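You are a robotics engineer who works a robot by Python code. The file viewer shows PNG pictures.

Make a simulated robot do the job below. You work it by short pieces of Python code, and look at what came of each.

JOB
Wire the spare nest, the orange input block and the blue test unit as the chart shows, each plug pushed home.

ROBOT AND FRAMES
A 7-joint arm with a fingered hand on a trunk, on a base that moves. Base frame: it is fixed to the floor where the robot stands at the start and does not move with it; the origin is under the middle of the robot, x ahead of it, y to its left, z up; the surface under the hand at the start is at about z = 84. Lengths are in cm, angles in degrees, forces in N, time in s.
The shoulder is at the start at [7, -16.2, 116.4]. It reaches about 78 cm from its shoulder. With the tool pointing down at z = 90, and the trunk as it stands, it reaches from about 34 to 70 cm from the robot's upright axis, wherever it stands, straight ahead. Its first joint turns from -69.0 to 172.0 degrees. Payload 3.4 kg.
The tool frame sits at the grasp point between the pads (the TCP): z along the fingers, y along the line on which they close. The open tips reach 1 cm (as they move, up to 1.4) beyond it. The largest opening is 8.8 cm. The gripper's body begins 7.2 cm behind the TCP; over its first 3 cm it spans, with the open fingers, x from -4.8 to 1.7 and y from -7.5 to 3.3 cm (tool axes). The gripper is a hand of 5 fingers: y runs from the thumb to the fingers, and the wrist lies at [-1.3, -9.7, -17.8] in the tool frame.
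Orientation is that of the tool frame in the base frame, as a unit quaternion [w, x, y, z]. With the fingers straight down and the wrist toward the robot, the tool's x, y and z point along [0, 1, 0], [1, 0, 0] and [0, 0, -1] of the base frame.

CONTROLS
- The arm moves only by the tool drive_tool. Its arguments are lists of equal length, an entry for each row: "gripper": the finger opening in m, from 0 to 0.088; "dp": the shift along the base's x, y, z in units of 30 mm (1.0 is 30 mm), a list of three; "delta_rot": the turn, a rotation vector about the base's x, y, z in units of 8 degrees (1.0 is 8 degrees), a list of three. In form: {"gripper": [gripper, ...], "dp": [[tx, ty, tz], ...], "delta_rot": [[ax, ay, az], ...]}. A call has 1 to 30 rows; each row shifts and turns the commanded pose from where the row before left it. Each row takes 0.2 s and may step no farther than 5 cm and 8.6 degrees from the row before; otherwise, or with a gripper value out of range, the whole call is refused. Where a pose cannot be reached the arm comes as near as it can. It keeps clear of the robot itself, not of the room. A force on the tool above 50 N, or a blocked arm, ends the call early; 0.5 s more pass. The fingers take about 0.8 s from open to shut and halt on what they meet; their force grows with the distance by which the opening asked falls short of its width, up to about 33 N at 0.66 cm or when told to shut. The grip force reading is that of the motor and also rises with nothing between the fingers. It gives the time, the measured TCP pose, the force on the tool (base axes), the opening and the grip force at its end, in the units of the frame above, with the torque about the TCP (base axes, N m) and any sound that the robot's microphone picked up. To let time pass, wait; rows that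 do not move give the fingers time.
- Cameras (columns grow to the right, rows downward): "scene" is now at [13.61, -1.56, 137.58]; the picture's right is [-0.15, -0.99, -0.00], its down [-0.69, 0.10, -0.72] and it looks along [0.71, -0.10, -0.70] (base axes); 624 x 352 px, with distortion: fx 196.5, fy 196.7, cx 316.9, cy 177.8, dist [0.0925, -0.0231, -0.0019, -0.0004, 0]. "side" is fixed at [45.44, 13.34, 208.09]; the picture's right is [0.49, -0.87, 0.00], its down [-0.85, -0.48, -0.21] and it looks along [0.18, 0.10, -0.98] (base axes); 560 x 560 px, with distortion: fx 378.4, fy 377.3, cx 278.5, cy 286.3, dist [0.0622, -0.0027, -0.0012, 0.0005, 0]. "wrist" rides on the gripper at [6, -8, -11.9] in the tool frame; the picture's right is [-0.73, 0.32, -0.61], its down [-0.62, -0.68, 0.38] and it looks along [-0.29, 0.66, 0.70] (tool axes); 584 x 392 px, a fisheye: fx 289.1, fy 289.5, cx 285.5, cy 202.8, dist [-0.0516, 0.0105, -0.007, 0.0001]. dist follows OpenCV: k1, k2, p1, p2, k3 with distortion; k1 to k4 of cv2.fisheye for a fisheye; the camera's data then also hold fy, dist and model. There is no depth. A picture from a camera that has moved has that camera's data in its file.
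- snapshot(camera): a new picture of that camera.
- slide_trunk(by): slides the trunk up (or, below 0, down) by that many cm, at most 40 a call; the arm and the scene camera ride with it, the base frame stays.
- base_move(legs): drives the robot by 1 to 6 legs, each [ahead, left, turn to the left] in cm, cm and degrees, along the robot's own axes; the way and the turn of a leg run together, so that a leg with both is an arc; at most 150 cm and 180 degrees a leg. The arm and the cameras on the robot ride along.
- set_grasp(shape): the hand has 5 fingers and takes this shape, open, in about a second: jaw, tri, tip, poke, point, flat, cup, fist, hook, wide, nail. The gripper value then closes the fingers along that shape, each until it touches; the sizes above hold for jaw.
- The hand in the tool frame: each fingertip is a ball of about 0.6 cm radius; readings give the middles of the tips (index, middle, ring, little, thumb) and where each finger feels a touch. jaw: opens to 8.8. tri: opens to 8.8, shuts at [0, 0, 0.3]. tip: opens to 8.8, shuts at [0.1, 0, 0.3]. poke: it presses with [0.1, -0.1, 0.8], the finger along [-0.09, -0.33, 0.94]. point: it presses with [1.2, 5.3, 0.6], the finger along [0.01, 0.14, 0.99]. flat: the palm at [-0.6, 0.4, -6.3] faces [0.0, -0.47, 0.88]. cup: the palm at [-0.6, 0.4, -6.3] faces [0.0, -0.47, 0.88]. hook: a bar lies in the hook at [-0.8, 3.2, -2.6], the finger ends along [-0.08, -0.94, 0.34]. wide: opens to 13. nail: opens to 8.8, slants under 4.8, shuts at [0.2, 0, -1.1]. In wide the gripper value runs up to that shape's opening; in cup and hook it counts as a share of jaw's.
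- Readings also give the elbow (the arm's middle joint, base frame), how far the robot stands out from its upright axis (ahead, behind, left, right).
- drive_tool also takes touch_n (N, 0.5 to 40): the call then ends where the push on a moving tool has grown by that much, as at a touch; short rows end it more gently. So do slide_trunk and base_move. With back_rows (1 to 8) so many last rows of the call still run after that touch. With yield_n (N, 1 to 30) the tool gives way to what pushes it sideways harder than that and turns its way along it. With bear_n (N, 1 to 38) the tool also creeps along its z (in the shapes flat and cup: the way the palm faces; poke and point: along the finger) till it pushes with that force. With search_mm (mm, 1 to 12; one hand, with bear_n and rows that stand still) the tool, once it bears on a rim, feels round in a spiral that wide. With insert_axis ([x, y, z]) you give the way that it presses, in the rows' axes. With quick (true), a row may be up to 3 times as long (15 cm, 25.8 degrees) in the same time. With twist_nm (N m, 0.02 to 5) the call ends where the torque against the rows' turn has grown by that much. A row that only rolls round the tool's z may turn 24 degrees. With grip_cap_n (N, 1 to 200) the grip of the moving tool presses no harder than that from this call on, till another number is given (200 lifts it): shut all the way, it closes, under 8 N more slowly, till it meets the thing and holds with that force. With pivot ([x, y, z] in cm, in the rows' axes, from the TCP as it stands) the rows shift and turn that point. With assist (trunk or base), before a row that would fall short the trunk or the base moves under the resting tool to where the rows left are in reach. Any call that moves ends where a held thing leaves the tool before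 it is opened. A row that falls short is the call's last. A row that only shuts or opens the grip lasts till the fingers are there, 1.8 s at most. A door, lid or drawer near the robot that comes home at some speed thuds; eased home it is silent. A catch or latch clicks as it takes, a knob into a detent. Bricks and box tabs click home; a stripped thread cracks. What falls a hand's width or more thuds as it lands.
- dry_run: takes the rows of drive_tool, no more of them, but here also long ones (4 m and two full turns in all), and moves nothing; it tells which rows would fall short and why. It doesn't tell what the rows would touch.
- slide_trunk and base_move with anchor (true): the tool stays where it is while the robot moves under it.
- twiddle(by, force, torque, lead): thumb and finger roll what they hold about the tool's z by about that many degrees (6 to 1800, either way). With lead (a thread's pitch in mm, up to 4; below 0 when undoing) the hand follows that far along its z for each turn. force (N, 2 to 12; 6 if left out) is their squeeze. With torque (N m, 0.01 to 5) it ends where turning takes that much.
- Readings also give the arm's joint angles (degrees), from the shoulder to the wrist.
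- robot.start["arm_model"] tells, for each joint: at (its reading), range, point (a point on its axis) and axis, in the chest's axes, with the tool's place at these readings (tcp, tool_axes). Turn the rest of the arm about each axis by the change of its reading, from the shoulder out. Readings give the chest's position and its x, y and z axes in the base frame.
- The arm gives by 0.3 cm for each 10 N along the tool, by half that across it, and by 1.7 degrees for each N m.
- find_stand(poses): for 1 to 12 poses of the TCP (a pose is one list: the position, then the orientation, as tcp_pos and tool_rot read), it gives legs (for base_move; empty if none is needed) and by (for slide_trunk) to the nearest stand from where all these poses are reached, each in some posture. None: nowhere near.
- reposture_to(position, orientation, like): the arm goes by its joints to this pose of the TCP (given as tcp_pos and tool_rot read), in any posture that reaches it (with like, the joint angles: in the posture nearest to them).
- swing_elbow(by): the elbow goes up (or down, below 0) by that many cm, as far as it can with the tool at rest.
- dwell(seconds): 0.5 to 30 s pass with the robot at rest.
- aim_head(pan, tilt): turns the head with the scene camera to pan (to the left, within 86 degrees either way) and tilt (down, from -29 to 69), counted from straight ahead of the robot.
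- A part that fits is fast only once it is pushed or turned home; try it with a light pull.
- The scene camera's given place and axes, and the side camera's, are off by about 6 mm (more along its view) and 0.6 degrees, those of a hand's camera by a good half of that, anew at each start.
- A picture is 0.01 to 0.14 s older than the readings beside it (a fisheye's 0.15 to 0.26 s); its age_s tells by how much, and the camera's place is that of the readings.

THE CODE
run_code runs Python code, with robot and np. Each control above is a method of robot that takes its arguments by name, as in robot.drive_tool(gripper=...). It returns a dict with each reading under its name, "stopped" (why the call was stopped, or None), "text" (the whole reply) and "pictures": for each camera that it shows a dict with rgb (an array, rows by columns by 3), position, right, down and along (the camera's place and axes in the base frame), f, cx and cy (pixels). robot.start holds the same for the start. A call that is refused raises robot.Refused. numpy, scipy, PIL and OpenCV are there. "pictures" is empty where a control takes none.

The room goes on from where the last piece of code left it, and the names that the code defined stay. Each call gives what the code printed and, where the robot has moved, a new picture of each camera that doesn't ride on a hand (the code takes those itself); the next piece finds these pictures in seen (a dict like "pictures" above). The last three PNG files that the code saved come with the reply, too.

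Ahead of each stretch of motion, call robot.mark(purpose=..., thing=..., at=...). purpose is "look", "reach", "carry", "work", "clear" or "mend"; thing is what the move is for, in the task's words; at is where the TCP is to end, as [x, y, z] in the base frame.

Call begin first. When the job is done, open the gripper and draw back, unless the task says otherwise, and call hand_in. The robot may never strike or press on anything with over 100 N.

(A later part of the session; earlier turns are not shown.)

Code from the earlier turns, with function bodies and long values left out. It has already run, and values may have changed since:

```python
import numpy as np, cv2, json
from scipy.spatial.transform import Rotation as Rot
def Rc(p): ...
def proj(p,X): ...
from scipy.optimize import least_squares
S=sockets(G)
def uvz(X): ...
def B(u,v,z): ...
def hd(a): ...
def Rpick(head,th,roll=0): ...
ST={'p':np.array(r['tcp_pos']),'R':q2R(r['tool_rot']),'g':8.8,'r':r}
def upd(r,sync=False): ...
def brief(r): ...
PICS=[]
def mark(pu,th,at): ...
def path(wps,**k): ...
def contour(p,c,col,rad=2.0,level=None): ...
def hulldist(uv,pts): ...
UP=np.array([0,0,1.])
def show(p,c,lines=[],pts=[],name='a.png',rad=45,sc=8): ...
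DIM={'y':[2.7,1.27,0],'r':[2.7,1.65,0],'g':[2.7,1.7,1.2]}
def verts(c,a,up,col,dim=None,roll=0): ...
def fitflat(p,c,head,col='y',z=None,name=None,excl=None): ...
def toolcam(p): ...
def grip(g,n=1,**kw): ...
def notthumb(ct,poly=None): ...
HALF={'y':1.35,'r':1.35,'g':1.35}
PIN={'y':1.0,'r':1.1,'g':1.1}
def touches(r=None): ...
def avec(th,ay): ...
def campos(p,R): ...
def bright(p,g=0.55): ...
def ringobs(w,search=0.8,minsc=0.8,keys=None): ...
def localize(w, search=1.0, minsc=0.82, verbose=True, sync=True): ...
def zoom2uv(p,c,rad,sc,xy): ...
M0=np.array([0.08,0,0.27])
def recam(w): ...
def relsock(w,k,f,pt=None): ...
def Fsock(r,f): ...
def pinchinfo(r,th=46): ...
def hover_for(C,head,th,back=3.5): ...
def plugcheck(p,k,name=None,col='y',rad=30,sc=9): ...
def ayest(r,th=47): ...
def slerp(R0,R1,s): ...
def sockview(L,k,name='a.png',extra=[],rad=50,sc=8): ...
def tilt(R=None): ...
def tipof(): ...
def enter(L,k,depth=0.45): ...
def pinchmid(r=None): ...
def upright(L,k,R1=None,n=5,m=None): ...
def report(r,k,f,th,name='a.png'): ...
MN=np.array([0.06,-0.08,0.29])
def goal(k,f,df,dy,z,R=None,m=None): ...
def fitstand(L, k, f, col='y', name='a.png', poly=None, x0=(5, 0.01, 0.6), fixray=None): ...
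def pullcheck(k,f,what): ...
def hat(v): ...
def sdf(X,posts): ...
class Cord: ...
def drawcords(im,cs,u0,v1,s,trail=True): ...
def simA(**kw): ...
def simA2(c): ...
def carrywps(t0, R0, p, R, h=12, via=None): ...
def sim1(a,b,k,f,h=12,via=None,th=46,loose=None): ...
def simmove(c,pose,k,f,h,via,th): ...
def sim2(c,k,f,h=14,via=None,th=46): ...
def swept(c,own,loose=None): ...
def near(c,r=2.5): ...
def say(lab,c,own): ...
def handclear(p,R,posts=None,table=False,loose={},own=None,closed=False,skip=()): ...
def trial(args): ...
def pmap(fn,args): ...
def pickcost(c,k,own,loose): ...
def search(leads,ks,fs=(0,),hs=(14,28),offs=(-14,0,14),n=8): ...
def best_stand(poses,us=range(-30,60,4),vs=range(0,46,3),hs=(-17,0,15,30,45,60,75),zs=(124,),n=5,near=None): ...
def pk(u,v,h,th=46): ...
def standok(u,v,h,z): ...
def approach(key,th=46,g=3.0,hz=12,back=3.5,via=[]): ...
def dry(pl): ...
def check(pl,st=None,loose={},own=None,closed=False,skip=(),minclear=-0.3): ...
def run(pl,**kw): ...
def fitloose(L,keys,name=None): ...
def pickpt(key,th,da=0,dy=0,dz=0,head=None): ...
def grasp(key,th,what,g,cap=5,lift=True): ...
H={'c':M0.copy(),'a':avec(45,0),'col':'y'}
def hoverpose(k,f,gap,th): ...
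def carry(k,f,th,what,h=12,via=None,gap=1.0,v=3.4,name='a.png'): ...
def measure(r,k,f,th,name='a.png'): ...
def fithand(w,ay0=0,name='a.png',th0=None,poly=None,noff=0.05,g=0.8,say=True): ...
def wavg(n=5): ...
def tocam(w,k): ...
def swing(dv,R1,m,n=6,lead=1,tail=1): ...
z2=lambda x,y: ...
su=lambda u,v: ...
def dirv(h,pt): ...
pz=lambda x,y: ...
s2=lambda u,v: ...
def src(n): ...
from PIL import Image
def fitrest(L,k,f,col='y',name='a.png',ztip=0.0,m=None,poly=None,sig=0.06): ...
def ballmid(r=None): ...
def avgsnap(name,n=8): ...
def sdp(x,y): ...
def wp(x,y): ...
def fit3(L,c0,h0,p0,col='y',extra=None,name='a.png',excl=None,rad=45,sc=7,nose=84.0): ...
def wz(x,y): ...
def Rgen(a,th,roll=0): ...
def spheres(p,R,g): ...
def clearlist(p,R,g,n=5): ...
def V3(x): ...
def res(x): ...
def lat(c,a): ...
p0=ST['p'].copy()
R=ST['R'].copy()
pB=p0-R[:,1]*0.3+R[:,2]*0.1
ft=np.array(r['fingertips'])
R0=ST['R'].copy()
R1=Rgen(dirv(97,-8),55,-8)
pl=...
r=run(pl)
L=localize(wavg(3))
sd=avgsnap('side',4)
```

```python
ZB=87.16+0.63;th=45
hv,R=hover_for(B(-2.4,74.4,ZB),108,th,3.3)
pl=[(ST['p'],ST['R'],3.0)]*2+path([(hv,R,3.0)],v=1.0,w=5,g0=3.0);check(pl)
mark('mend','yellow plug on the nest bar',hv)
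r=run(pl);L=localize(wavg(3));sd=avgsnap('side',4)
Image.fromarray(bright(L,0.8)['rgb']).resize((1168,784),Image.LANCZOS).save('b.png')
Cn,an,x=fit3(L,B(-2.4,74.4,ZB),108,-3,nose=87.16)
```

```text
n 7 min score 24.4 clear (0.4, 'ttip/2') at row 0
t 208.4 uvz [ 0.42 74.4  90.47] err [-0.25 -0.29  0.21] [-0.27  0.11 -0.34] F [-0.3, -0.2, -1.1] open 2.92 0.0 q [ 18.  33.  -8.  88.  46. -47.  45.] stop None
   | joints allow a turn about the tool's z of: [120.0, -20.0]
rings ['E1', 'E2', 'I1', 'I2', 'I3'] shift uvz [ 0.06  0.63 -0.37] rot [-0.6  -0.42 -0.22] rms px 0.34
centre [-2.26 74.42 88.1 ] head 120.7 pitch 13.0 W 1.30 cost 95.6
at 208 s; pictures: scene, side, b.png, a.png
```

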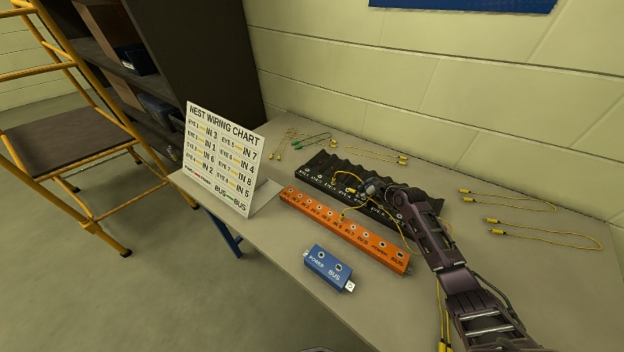

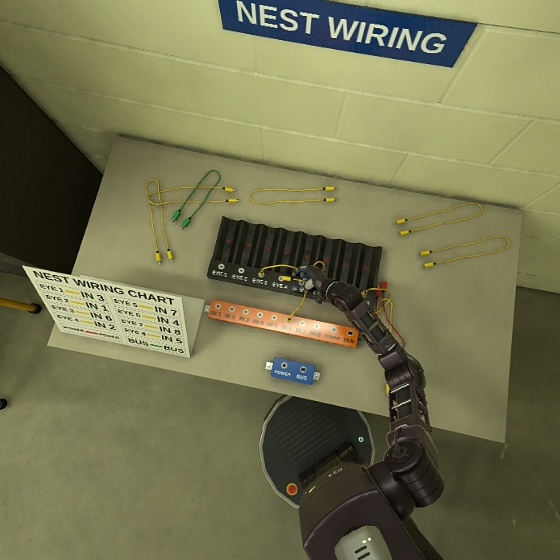

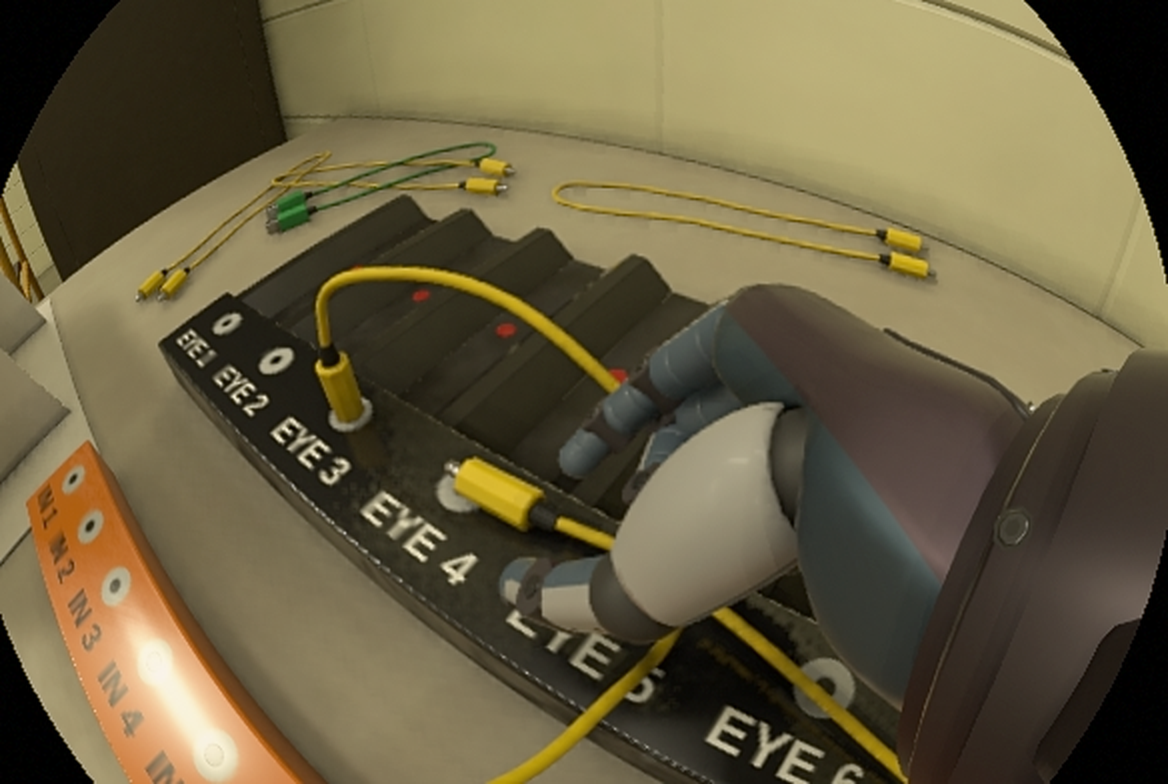

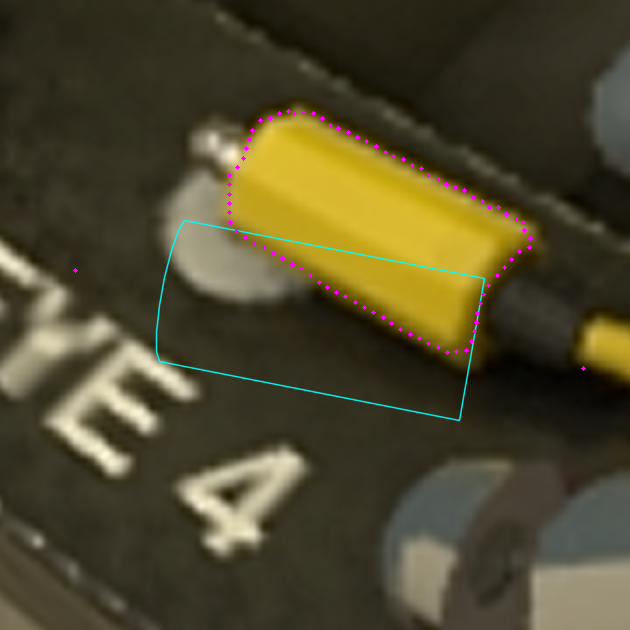

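```python
w=wavg(4);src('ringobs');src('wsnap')
for k_,u_,s_ in ringobs(w,1.0,0.6): print(k_,np.round(u_-proj(w,S[k_])[0],2),round(s_,2))
L=localize(w)
Cn,an,x=fit3(L,B(-2.4,75.3,ZB),90,-3,nose=87.16)
print(fitloose(sd,[]),uvz(fitflat(sd,B(-2.4,75.3,ZB),90)[0]),fitflat(sd,B(-2.4,75.3,ZB),90)[1:])
```

```text
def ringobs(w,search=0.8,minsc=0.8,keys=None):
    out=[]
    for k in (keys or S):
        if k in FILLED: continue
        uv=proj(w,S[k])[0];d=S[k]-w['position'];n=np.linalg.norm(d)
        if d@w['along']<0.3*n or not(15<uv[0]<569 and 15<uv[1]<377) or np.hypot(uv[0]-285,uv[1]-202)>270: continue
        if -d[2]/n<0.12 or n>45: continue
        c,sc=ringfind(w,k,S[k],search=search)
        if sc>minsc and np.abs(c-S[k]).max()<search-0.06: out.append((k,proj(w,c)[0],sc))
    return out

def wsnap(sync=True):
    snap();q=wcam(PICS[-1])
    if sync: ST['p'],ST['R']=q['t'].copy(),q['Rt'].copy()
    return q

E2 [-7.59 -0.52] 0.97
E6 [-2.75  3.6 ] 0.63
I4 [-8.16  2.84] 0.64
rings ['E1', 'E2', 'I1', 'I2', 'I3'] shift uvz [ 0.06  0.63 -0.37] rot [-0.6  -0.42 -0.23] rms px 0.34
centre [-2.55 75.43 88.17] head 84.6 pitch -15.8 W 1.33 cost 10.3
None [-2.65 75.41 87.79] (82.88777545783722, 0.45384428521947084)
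at 208 s; pictures: a.png
```

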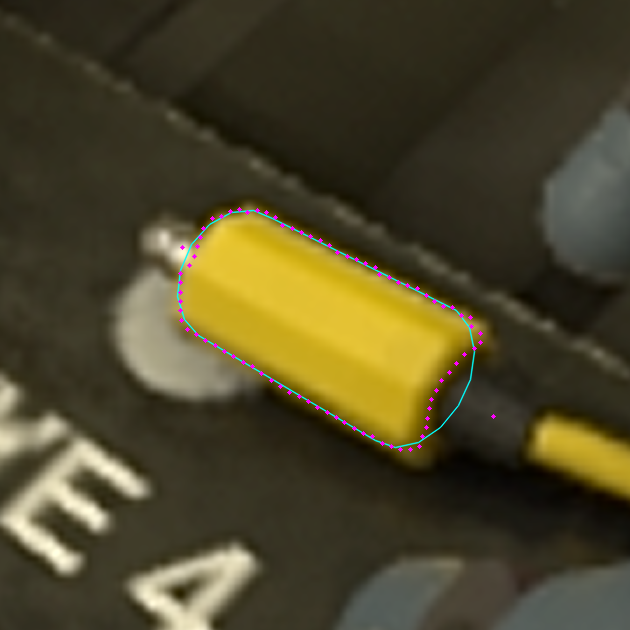

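```python
ob=ringobs(w,2.2,0.7)
for k_,u_,s_ in ob: print(k_,np.round(u_-proj(w,S[k_])[0],2),round(s_,2))
im=bright(w,0.8)['rgb'].copy();im=cv2.resize(im,None,fx=2,fy=2,interpolation=cv2.INTER_CUBIC)
for P_,cl in ((w,(255,0,255)),(L,(0,255,255))):
    for k_ in S:
        q=(proj(P_,S[k_])[0]+.5)*2-.5
        if np.isfinite(q).all() and abs(q).max()<3000: cv2.circle(im,(int(round(q[0])),int(round(q[1]))),2,cl,-1)
Image.fromarray(im).save('a.png');print(ST['r']['text'][:900]);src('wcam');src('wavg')
```

```text
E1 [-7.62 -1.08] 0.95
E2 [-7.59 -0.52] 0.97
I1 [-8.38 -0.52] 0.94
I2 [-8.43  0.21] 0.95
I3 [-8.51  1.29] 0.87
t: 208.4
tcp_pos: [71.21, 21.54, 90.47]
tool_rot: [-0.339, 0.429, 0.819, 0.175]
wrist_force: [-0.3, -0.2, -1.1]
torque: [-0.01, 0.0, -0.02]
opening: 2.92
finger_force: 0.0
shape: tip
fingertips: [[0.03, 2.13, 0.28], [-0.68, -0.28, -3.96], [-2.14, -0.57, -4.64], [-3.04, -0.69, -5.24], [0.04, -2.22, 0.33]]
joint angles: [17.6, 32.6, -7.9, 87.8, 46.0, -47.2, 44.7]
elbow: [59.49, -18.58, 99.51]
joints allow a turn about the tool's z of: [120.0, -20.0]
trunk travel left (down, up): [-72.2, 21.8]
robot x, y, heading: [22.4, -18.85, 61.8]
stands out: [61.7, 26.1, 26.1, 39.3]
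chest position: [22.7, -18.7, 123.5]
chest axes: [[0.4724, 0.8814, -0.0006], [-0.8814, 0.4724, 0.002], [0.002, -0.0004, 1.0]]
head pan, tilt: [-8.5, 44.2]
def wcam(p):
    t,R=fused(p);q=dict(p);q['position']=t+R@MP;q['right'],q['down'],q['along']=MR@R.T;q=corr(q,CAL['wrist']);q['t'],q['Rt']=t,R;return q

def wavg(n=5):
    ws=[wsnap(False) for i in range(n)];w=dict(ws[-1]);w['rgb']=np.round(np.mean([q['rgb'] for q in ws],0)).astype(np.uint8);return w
at 208 s; pictures: a.png
```

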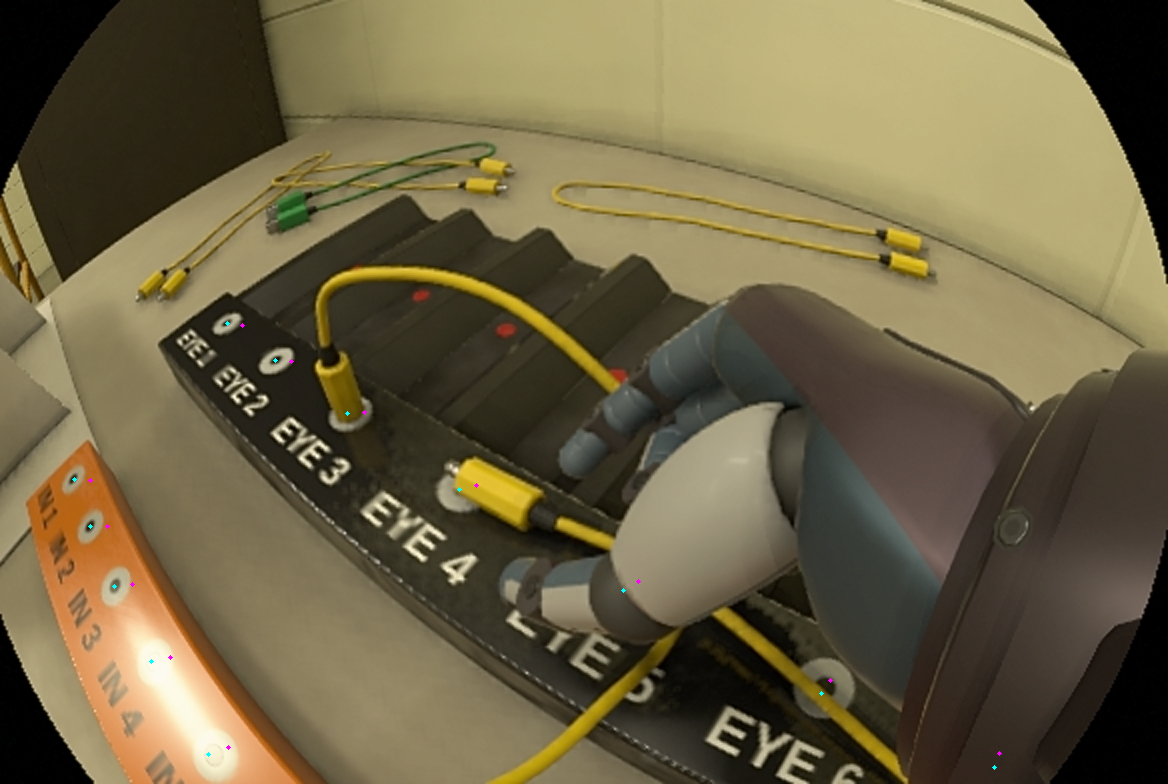

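```python
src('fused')
def pnp(w,ob,st_=0.15,sr=0.6):
    X=np.array([S[k] for k,_,_ in ob]);U=np.array([u for _,u,_ in ob]);sg=np.array([s for _,_,s in ob])[:,None]
    def mk(x):
        dR=Rot.from_rotvec(x[3:]).as_matrix();q=dict(w);q['t']=w['t']+x[:3];q['Rt']=dR@w['Rt']
        q['position']=q['t']+dR@(w['position']-w['t']);q['right'],q['down'],q['along']=Rc(w)@dR.T;return q
    s=least_squares(lambda x:np.r_[((proj(mk(x),X)-U)/sg).ravel(),x[:3]/st_,x[3:]/np.radians(sr)],np.zeros(6),x_scale=[1,1,1,.05,.05,.05])
    print('shift',uvz(s.x[:3]),'rot',np.degrees(s.x[3:]),'res',np.round((proj(mk(s.x),X)-U),1).tolist());return mk(s.x)
ob2=[(k_,u_,0.25) for k_,u_,_ in ob]+[('E6',wp(826,686),0.7),('I5',wp(214,753),0.7),('I4',wp(154,662),0.8)]
L=pnp(w,ob2,0.3,1.0)
p_=PICS[-1];print(np.degrees(Rot.from_matrix(Rc(p_).T@Rc(w)).as_rotvec()),p_['position']-w['position'])
Cn,an,x=fit3(L,B(-2.4,75.3,ZB),88,-8,nose=87.16)
```

```text
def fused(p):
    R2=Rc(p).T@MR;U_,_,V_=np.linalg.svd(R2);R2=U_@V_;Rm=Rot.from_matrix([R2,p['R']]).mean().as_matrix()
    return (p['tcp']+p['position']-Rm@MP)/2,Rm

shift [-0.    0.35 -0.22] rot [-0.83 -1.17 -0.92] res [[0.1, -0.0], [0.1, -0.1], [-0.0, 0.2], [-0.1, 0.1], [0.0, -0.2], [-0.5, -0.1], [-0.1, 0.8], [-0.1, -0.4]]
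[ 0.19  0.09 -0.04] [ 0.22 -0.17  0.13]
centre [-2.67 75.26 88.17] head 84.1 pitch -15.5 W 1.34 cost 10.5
at 208 s; pictures: a.png
```

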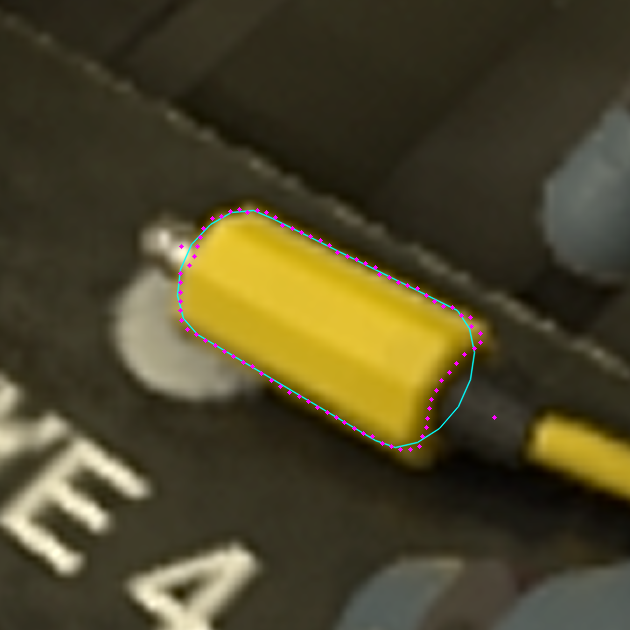

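```python
print({k_:v for k_,v in PICS[-1].items() if k_ in ('age_s',)})
r=robot.dwell(seconds=0.5);upd(r,True);brief(r)
w=wavg(4);L=localize(w)
Cn,an,x=fit3(L,B(-2.4,75.3,ZB),88,-8,nose=87.16)
```

```text
{'age_s': 0.228}
t 208.9 uvz [ 0.44 74.4  90.47] err [0. 0. 0.] [0. 0. 0.] F [0.3, 0.4, -0.1] open 2.92 0.1 q [ 18.  33.  -8.  88.  46. -47.  45.] stop None
   | mean force: [-0.03, -0.06, 0.13]
rings ['E1', 'E2', 'I1', 'I2', 'I3'] shift uvz [-0.15  0.24 -0.02] rot [-0.02 -0.   -0.03] rms px 0.11
centre [-2.66 75.3  88.18] head 84.2 pitch -15.6 W 1.35 cost 11.0
at 209 s; pictures: scene, side, a.png
```

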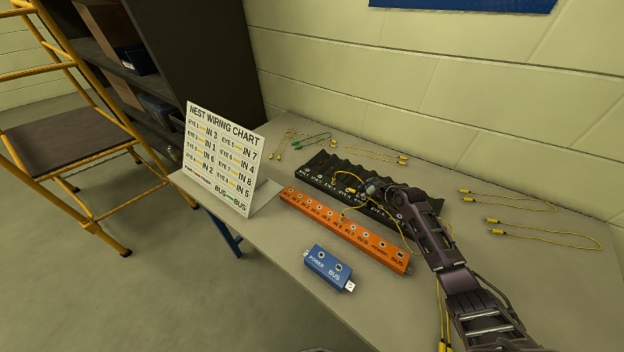

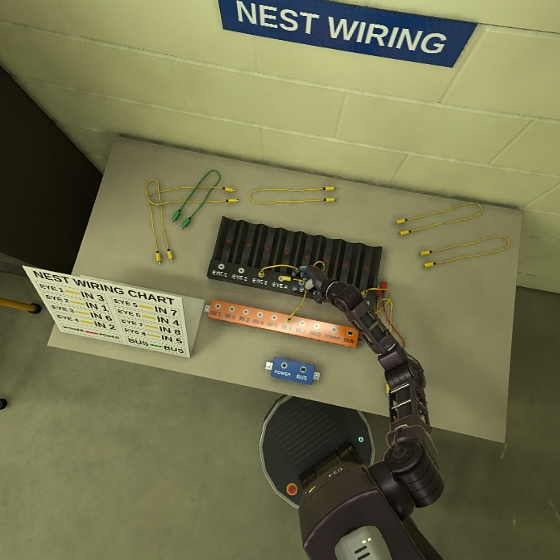

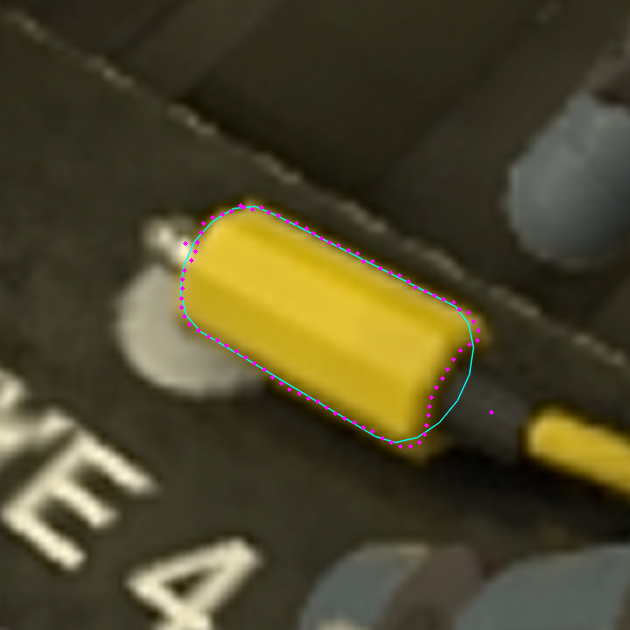

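```python
pp=zoom2uv(L,Cn,45,7,[(168,240),(534,436)])
ex=lambda c,a:((proj(L,[c+a*2.02,c-a*2.35])-pp)/0.4).ravel()
Cn,an,x=fit3(L,Cn,88,-5,nose=87.16,extra=ex)
```

```text
centre [-2.77 75.45 87.84] head 92.7 pitch 0.3 W 1.35 cost 18.8
at 209 s; pictures: a.png
```

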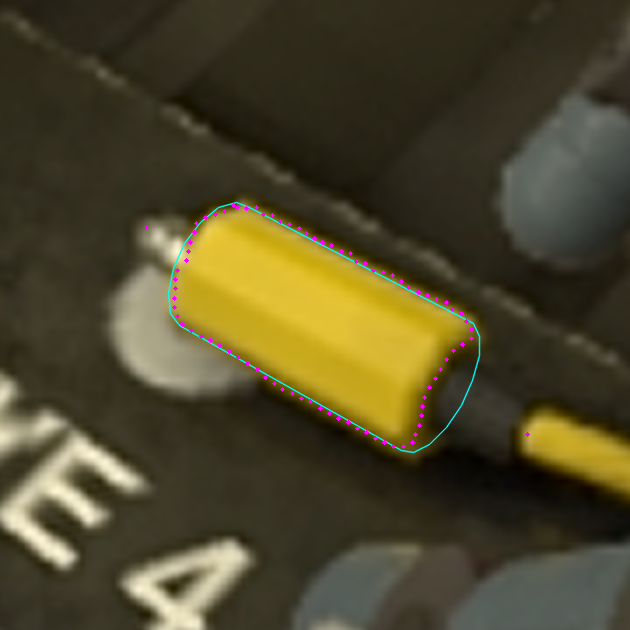

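```python
C=B(-2.72,75.42,87.82);h=90.5;th=45;R=Rpick(h,th);p=C+[0,0,0.11+0.2]-R@MN
mark('mend','yellow plug on the nest bar',p)
pl=path([(p+[0,0,0.6]-hd(h)*0.3,R,2.1),(p,R,2.1)],v=1.2,w=6,blend=0.4);check(pl,minclear=-0.6)
r=run(pl)
r=run([(ST['p'],R,2.1)]*3,bear_n=3,insert_axis=[0,0,-1]);L=localize(wavg(2))
print('meet rel plug',np.round([(L['t']+L['Rt']@MN-C)@x for x in (hd(h),R[:,1],UP)],2),'balls z',[(L['t']+L['Rt']@np.array(r['fingertips'][i]))[2].round(2) for i in (0,4)])
V=proj(L,verts(C,hd(h),UP,'y'));show(bright(L,0.7),C,[hulldist(V,np.zeros((1,2)))[1]],[],'a.png',rad=50,sc=7)
```

```text
n 4 min score 24.2 clear (0.3, 'ttip/2') at row 3
t 210.2 uvz [-2.33 75.32 88.38] err [-0.14 -0.19  0.09] [0.06 0.43 0.48] F [-0.3, 0.0, 0.7] open 2.05 0.0 q [ 18.  19.  -4.  87.  16. -48.  64.] stop None
   | joints allow a turn about the tool's z of: [40.0, -40.0]
t 211.4 uvz [-2.38 75.1  88.39] err [-0.36 -0.21  0.1 ] [0.18 0.34 0.53] F [-1.1, 0.9, 3.3] open 2.22 0.0 q [ 18.  19.  -4.  87.  16. -48.  63.] stop None
   | mean force: [0.25, -0.27, 2.33]
   | touch: [[-0.36, 1.79, 0.92], -, -, -, [-0.39, -1.9, 0.89]]
   | joints allow a turn about the tool's z of: [40.0, -40.0]
rings ['E1', 'E2'] shift uvz [ 0.06  0.22 -0.02] rot [-0.03 -0.01 -0.06] rms px 0.09
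meet rel plug [-0.17 -0.16  0.36] balls z [np.float64(88.05), np.float64(88.33)]
at 211 s; pictures: scene, side, a.png
```

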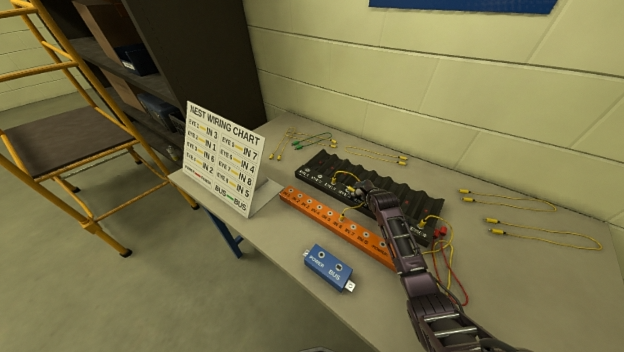

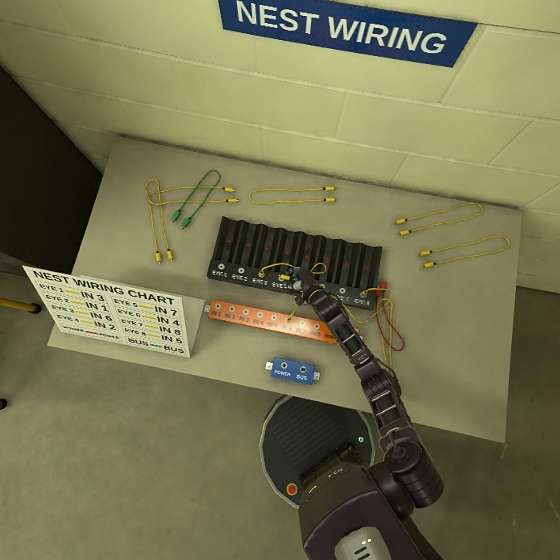

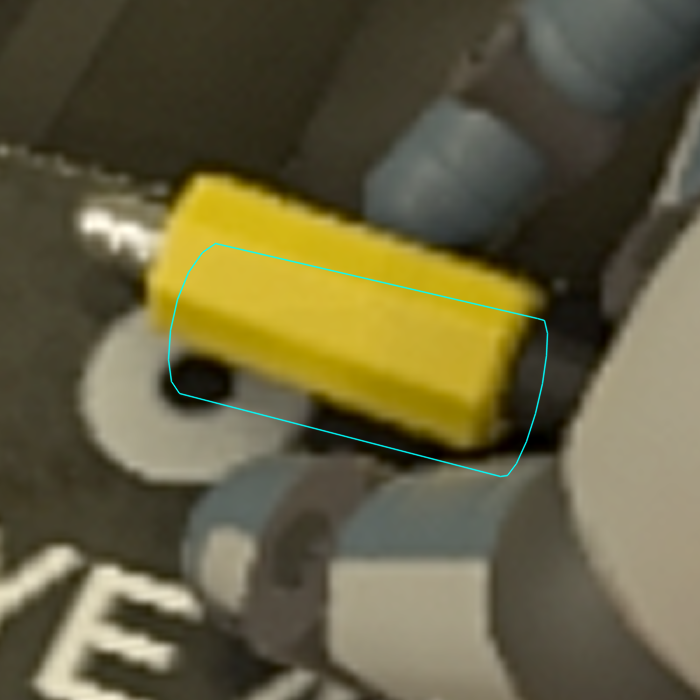

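```python
w=wavg(4);e4=zoom2uv(L,C,50,7,(197,382));print(e4-proj(L,S['E4'])[0],r['fingertips'])
ob=[(k_,u_,0.25) for k_,u_,_ in ringobs(w,1.0,0.75)]+[('E4',e4,0.3)];print([o[0] for o in ob])
pp=zoom2uv(L,C,50,7,[(108,228)])
L=pnp(w,ob,0.2,0.2);ST['p'],ST['R']=L['t'].copy(),L['Rt'].copy()
print('touch pts',[uvz(L['t']+L['Rt']@np.array(t)) for t in touches(r) if t])
Cn,an,x=fit3(L,C+B(0,0.3,0),86,0,nose=None,extra=lambda c,a:np.r_[((proj(L,[c+a*2.02])-pp)/0.4).ravel(),(c[2]-87.85)/0.15],rad=50)
Image.fromarray(bright(L,0.8)['rgb']).resize((1168,784),Image.LANCZOS).save('b.png')
```

```text
[1.9  0.65] [[-0.06, 1.56, 0.34], [-0.72, -0.25, -3.93], [-2.13, -0.54, -4.63], [-2.98, -0.86, -5.23], [0.17, -1.72, 0.19]]
['E1', 'E2', 'E4']
shift [-0.11  0.28 -0.11] rot [-0.07 -0.03 -0.07] res [[-0.0, -0.0], [0.1, 0.0], [-0.1, -0.0]]
touch pts [array([-2.89, 77.18, 87.34]), array([-2.79, 73.5 , 87.35])]
centre [-3.14 75.75 87.93] head 88.6 pitch 7.7 W 1.37 cost 7.4
at 211 s; pictures: a.png, b.png
```

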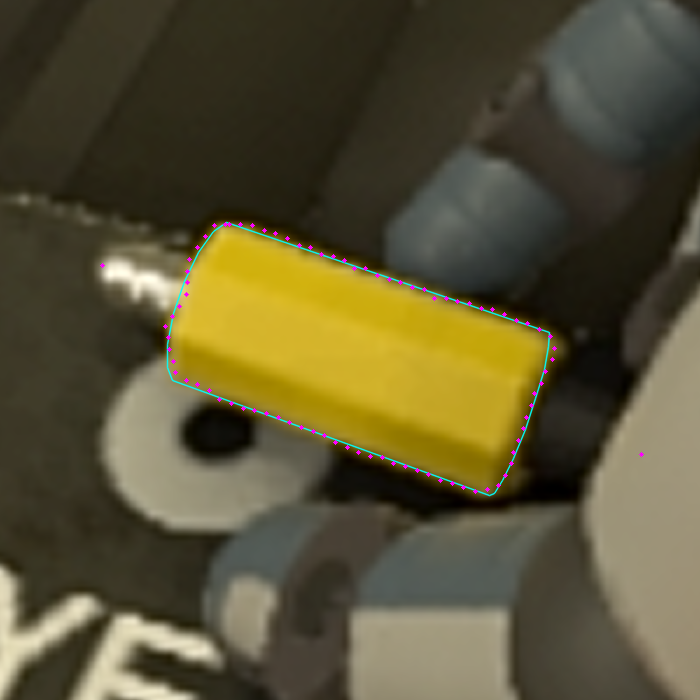

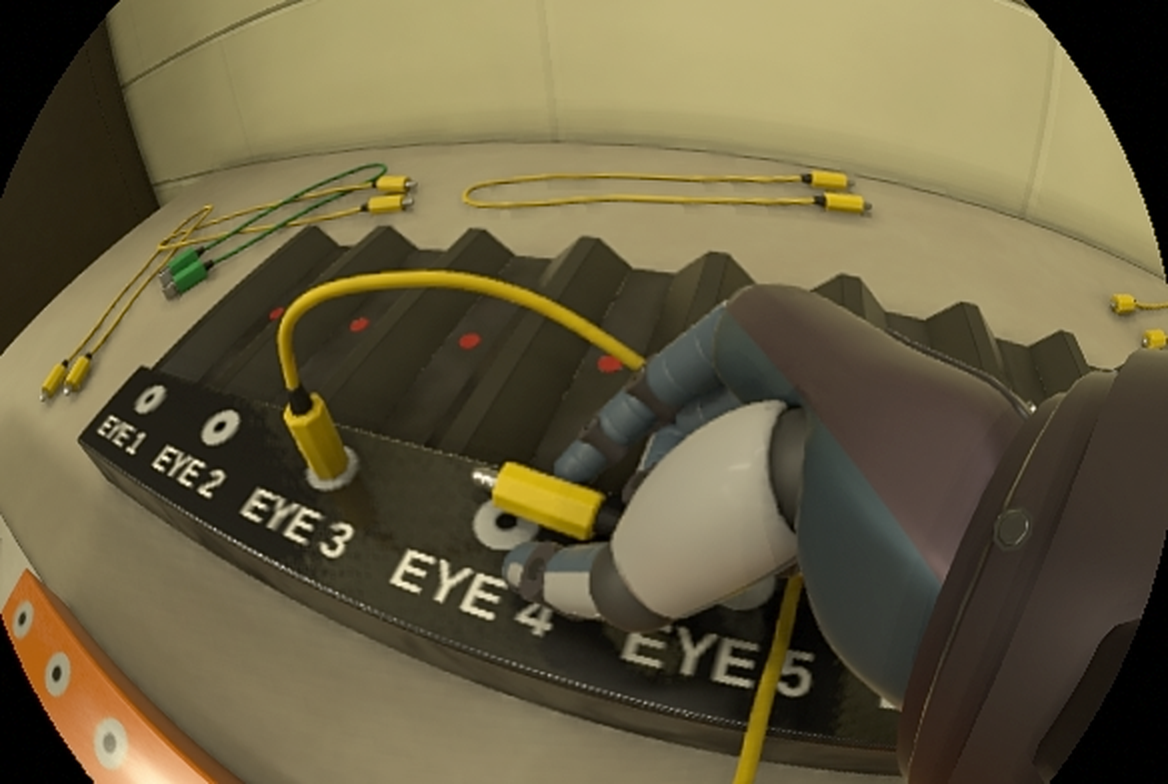

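```python
R=ST['R'];p=ST['p']+B(-0.25,0.15,0)
r=run([(p,R,0)]*5,bear_n=3,insert_axis=[0,0,-1],grip_cap_n=4);pinchinfo(r,th)
w=wavg(2);L=localize(w);H.update(c=np.array([-0.1,-0.1,0.4]),a=avec(45,0),col='y');print(ayest(r,th));x=fithand(w,np.mean(ayest(r,th)))
```

```text
t 212.9 uvz [-2.49 75.3  88.39] err [-0.17 -0.29  0.14] [-0.02  0.02  0.03] F [0.4, -0.2, 3.3] open 1.02 3.8 q [ 18.  18.  -4.  86.  16. -48.  63.] stop None
   | mean force: [0.35, -0.95, 2.7]
   | touch: [[-0.15, 0.64, 0.5], -, -, -, [0.0, -0.9, 0.44]]
   | joints allow a turn about the tool's z of: [40.0, -40.0]
   index centre f 0.05 y 0.93 a 0.08 contact-centre f 0.28 y -0.29 a -0.08
   thumb centre f -0.06 y -1.25 a -0.09 contact-centre f 0.24 y 0.35 a 0.16
rings ['E1', 'E2'] shift uvz [ 0.02  0.12 -0.02] rot [-0.04 -0.01 -0.05] rms px 0.09
[np.float64(-4.451305372976767), np.float64(2.36636857808038)]
in hand c [ 0.2  -0.09  0.72] theta 51.1 ay -1.0 W 1.37 tip [ 1.92 -0.18  2.17] res 0.28
at 213 s; pictures: scene, side, a.png
```

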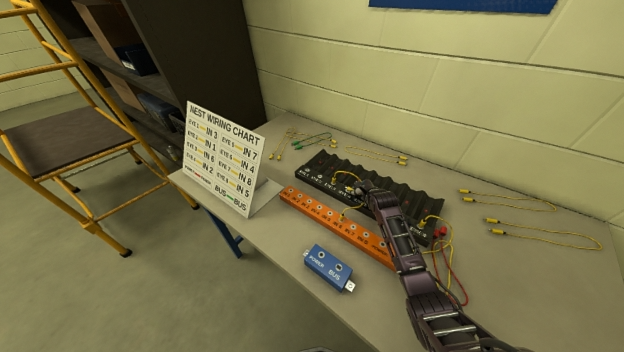

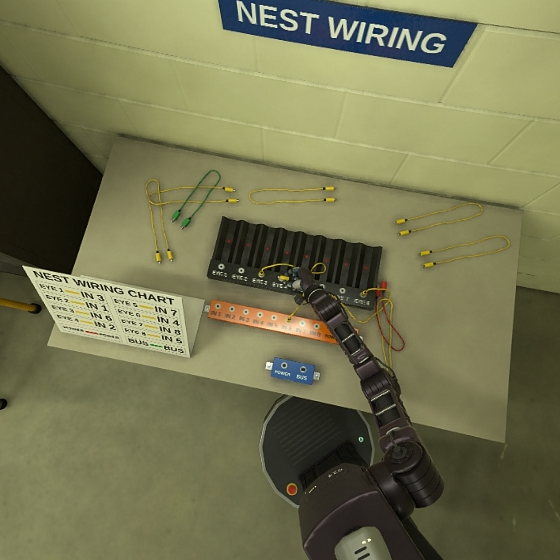

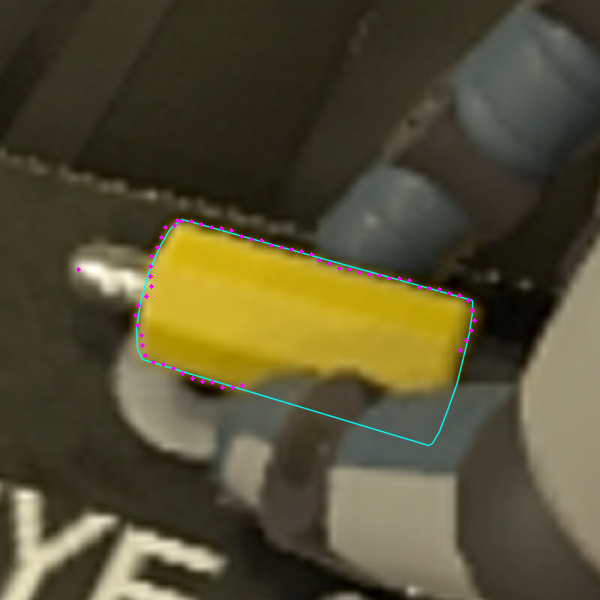

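```python
k='I5';f=8;th=51
def still(pl,n=1): return pl+[pl[-1]]*n
p,R=hoverpose(k,f,0.9,th);p0=ST['p'].copy();R0=ST['R'].copy()
wps=[(p0+[0,0,1.0],R0,None),(B(-3,73,92.5),slerp(R0,R,0.15),None),(B(-4,67,94.5),slerp(R0,R,0.55),None),(np.r_[p[:2],93],slerp(R0,R,0.92),None),(p,R,None)]
pl=still(path(wps,v=2.6,w=8.4,blend=2))
check(pl,closed=True);print('home',handclear(p-[0,0,1.9],R,closed=True),campos(p,R))
mark('carry','yellow plug to IN 5',p)
r=run(pl,grip_cap_n=3)
L=measure(r,k,f,th)
```

```text
n 18 min score 16.3 clear (1.4, 'ttip/2') at row 0
home (0.9, 'itip/0') [ 6.44 49.1  93.81]
t 217.0 uvz [-4.09 61.36 90.48] err [-0.25 -0.14 -0.25] [ 0.19  0.59 -0.04] F [0.0, -0.9, 0.2] open 0.81 2.6 q [ 29.  37. -57. 114.  -6. -62.  -2.] stop None
   | touch: [[0.05, 0.53, 0.37], -, -, -, [0.02, -0.78, 0.36]]
   | joints allow a turn about the tool's z of: [110.0, -150.0]
   index centre f 0.03 y 0.89 a 0.11 contact-centre f 0.07 y -0.36 a -0.07
   thumb centre f 0.02 y -1.32 a 0.07 contact-centre f 0.09 y 0.54 a -0.06
rings ['I1', 'I2', 'I3', 'I4', 'I5'] shift uvz [-0.27  0.05 -0.12] rot [-0.02 -0.01 -0.1 ] rms px 0.06
in hand c [ 0.24 -0.15  0.42] theta 93.6 ay -1.2 W 1.34 tip [ 2.46 -0.24  0.3 ] res 0.29
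ay [-1.1 -1.3] tip rel socket [-1.97  0.14  1.3 ] tilt 43.0
at 217 s; pictures: scene, side, a.png
```

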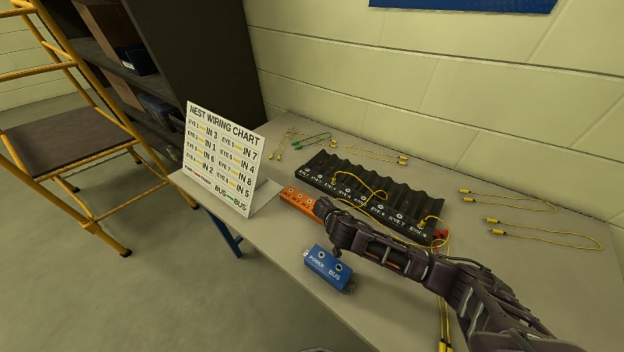

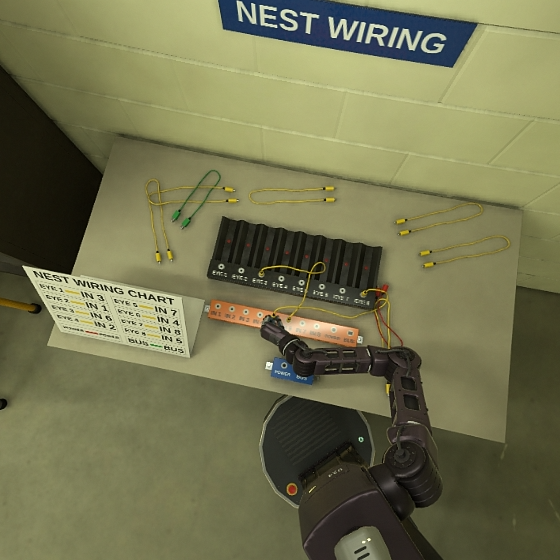

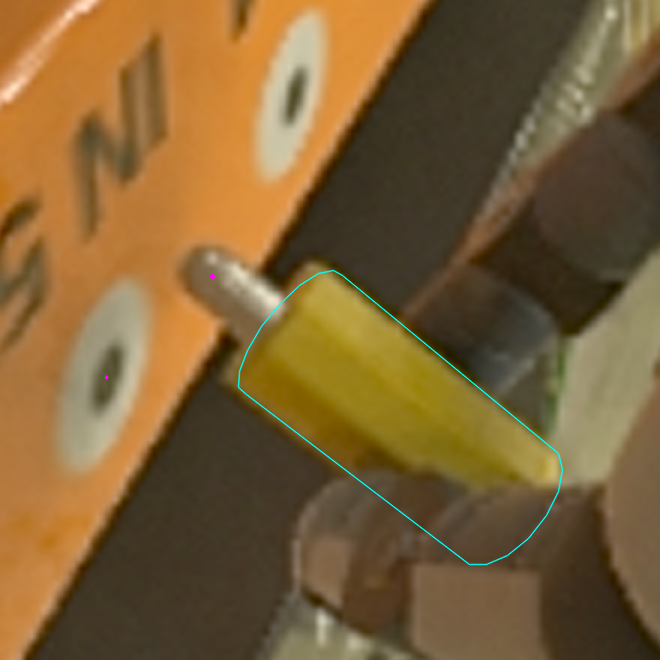

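```python
def fith2(w,ball=None,th0=None,ay0=0,name='a.png',poly=None,noff=0.08,rad=55,sc=6,relief=None,sa=3,cen=None):
    col=H['col'];tc=toolcam(w);ct=contour(bright(tc,0.85),H['c'],col);ct=ct[notthumb(ct,poly)];bm=ballmid();Lb=HALF[col]+PIN[col]-0.25
    def V(x): a=avec(x[3],x[4]);return proj(tc,verts(x[:3],a,np.cross(a,[0,1.,0]),col,[DIM[col][0]+.05,x[5],DIM[col][2]]))
    def res(x):
        a=avec(x[3],x[4]);e=hulldist(V(x),ct)[0]/0.5;e=np.sign(e)*np.sqrt(2.25*np.log1p(e*e/2.25))*0.5;d=x[:3]-bm;d-=a*(d@a);n=np.cross(a,[0,1.,0]);n/=np.linalg.norm(n)
        o=[(d@n-noff)/0.07,d[1]/0.05,(x[4]-ay0)/sa,(x[5]-DIM[col][1]-0.06)/0.03]
        if ball is not None: o+=list((proj(tc,x[:3]+a*Lb)[0]-ball)/0.4)
        if relief is not None: o+=list((proj(tc,x[:3]-a*(HALF[col]+1.0))[0]-relief)/0.5)
        return np.r_[e,o]
    th0=np.degrees(np.arctan2(H['a'][0],H['a'][2])) if th0 is None else th0
    s=least_squares(res,np.r_[H['c'],th0,ay0+0.01,DIM[col][1]+0.05],jac='3-point',x_scale=[1,1,1,20,20,1]);x=s.x;H['c'],H['a']=x[:3].copy(),avec(x[3],x[4]);a=H['a']
    print('in hand c',x[:3],'theta %.1f ay %.1f W %.2f cost %.1f'%(*x[3:],s.cost),'along %.2f'%((x[:3]-bm)@a))
    if name:
        u1=np.cross(a,tc['position']-x[:3]);u1/=np.linalg.norm(u1);t=x[:3]+a*(Lb+0.25);bc=x[:3]+a*Lb;u2=np.cross(u1,(tc['position']-bc)/np.linalg.norm(tc['position']-bc))
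        circ=[bc+0.25*(u1*np.cos(q)+u2*np.sin(q)) for q in np.linspace(0,2*np.pi,17)]
        show(bright(tc,0.65),M0+avec(46,0)*1.2 if cen is None else cen,[hulldist(V(x),ct)[1],proj(tc,np.array(circ))],[ct],name,rad=rad,sc=sc)
    return x
def tipof(): return H['c']+H['a']*(HALF[H['col']]+PIN[H['col']])
def ballof(): return H['c']+H['a']*(HALF[H['col']]+PIN[H['col']]-0.25)
tc=toolcam(L);ball=zoom2uv(tc,M0+H['a']*1.2,55,6,(205,271))
L=localize(wavg(4));x=fith2(L,ball,80,-1)
print('ball rel socket',relsock(L,k,f,ballof()),'pinch',relsock(L,k,f,ballmid()),'tilt',tilt())
```

```text
rings ['I1', 'I2', 'I3', 'I4', 'I5'] shift uvz [-0.27  0.04 -0.12] rot [-0.02 -0.01 -0.1 ] rms px 0.06
in hand c [ 0.43 -0.15  0.41] theta 83.8 ay 4.0 W 1.32 cost 19.3 along 0.30
ball rel socket [-1.69  0.37  1.12] pinch [-0.46  0.15  3.07] tilt 33.45557243586609
at 217 s; pictures: a.png
```

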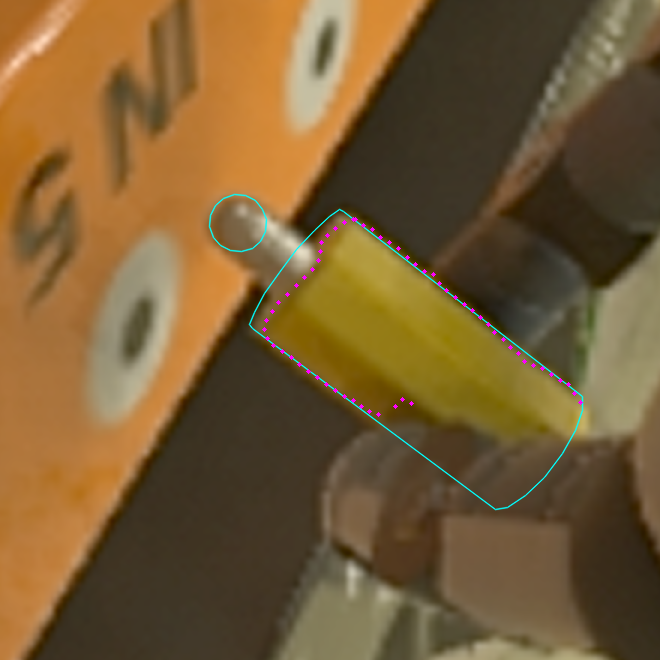

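```python
def tomove(L,k,f,pt,df,dy,z): 
    d=relsock(L,k,f,pt);return ST['p']+hd(f)*(df-d[0])+hd(f+90)*(dy-d[1])+[0,0,z-d[2]]
R=ST['R'];p1=tomove(L,k,f,ballof(),0.1,0,0.5);p0=ST['p'].copy()
mark('work','yellow plug into IN 5',S[k]+[0,0,1.9])
r=run(still([(p0+(p1-p0)*0.55+[0,0,0.15],R,0),(p1,R,0)]),grip_cap_n=4);pinchinfo(r,th)
L=localize(wavg(3));tc=toolcam(L);x=fith2(L,None,84,3,name='b.png',sa=1.5)
print('ball rel socket',relsock(L,k,f,ballof()),'pinch',relsock(L,k,f,ballmid()),'tilt',tilt())
show(bright(L,0.7),S[k]+[0,0,0.7],[],[proj(L,S[k]+np.outer([0,0.25,0.5],UP)),proj(tc,ballof())],'a.png',rad=30,sc=12)
```

```text
t 217.8 uvz [-3.96 63.26 89.79] err [ 0.05 -0.23  0.05] [0.   0.08 0.06] F [-0.1, -0.1, -0.1] open 0.81 2.9 q [ 30.  38. -56. 110.  -4. -58.  -2.] stop None
   | touch: [[0.1, 0.43, 0.39], -, -, -, [0.08, -0.7, 0.34]]
   | joints allow a turn about the tool's z of: [110.0, -150.0]
   index centre f 0.03 y 0.89 a 0.11 contact-centre f 0.05 y -0.46 a -0.02
   thumb centre f 0.02 y -1.32 a 0.07 contact-centre f 0.03 y 0.62 a -0.02
rings ['I2', 'I3', 'I4', 'I5'] shift uvz [-0.24 -0.35  0.03] rot [-0.02  0.   -0.01] rms px 0.07
in hand c [ 0.24 -0.18  0.4 ] theta 84.1 ay 3.5 W 1.32 cost 6.2 along 0.11
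ball rel socket [-0.08  0.02  0.74] pinch [ 1.05 -0.15  2.54] tilt 33.76036614303835
at 218 s; pictures: scene, side, b.png, a.png
```

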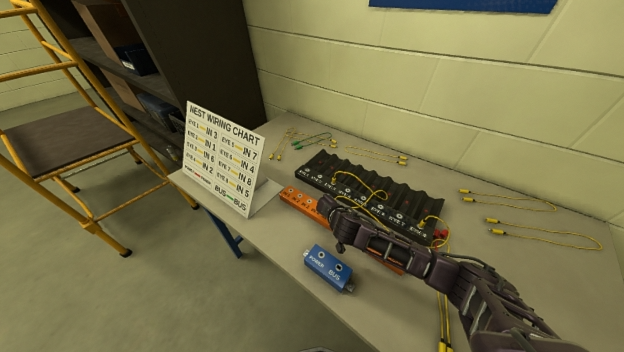

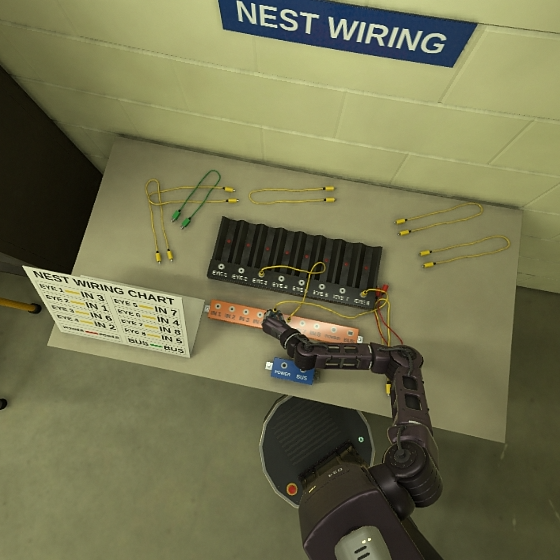

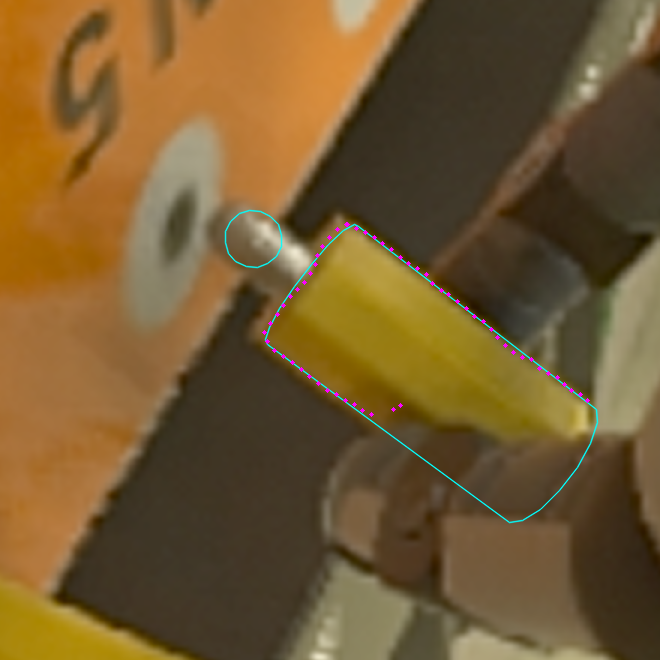

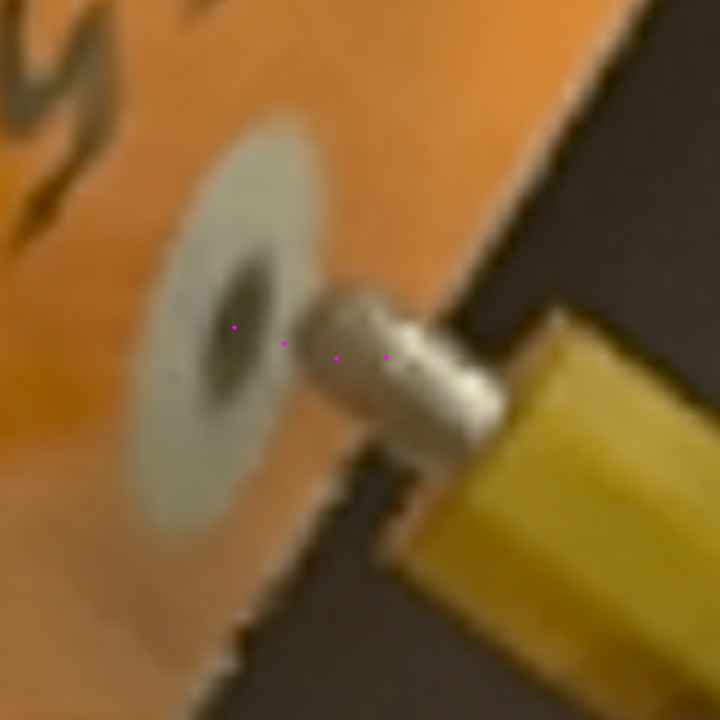

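```python
def still(pl,n=2): return pl+[pl[-1]]*n
r=grip(0,1);L=localize(wavg(3));tc=toolcam(L)
x=fith2(L,ball,84,3,name=None,sa=1.5)
print('ball rel socket',relsock(L,k,f,ballof()),'pinch',relsock(L,k,f,ballmid()),'tilt',tilt())
show(bright(L,0.7),S[k]+[0,0,0.7],[],[proj(L,S[k]+np.outer([0,0.25,0.5],UP)),proj(tc,ballof())],'a.png',rad=30,sc=12)
```

```text
t 218.1 uvz [-3.95 63.26 89.82] err [ 0.33 -0.18 -0.01] [0.06 0.02 0.04] F [-0.2, 0.5, -0.3] open 0.81 2.8 q [ 30.  38. -56. 110.  -4. -58.  -2.] stop None
   | mean force: [-0.07, 0.13, -0.29]
   | touch: [[0.07, 0.49, 0.41], -, -, -, [0.01, -0.75, 0.33]]
   | joints allow a turn about the tool's z of: [110.0, -150.0]
rings ['I2', 'I3', 'I4'] shift uvz [-0.21 -0.08 -0.19] rot [-0.06 -0.02 -0.08] rms px 0.14
in hand c [ 0.42 -0.17  0.43] theta 83.4 ay 4.3 W 1.31 cost 18.9 along 0.30
ball rel socket [ 0.11 -0.    0.39] pinch [ 1.31 -0.22  2.36] tilt 33.17348856888329
at 218 s; pictures: scene, side, a.png
```

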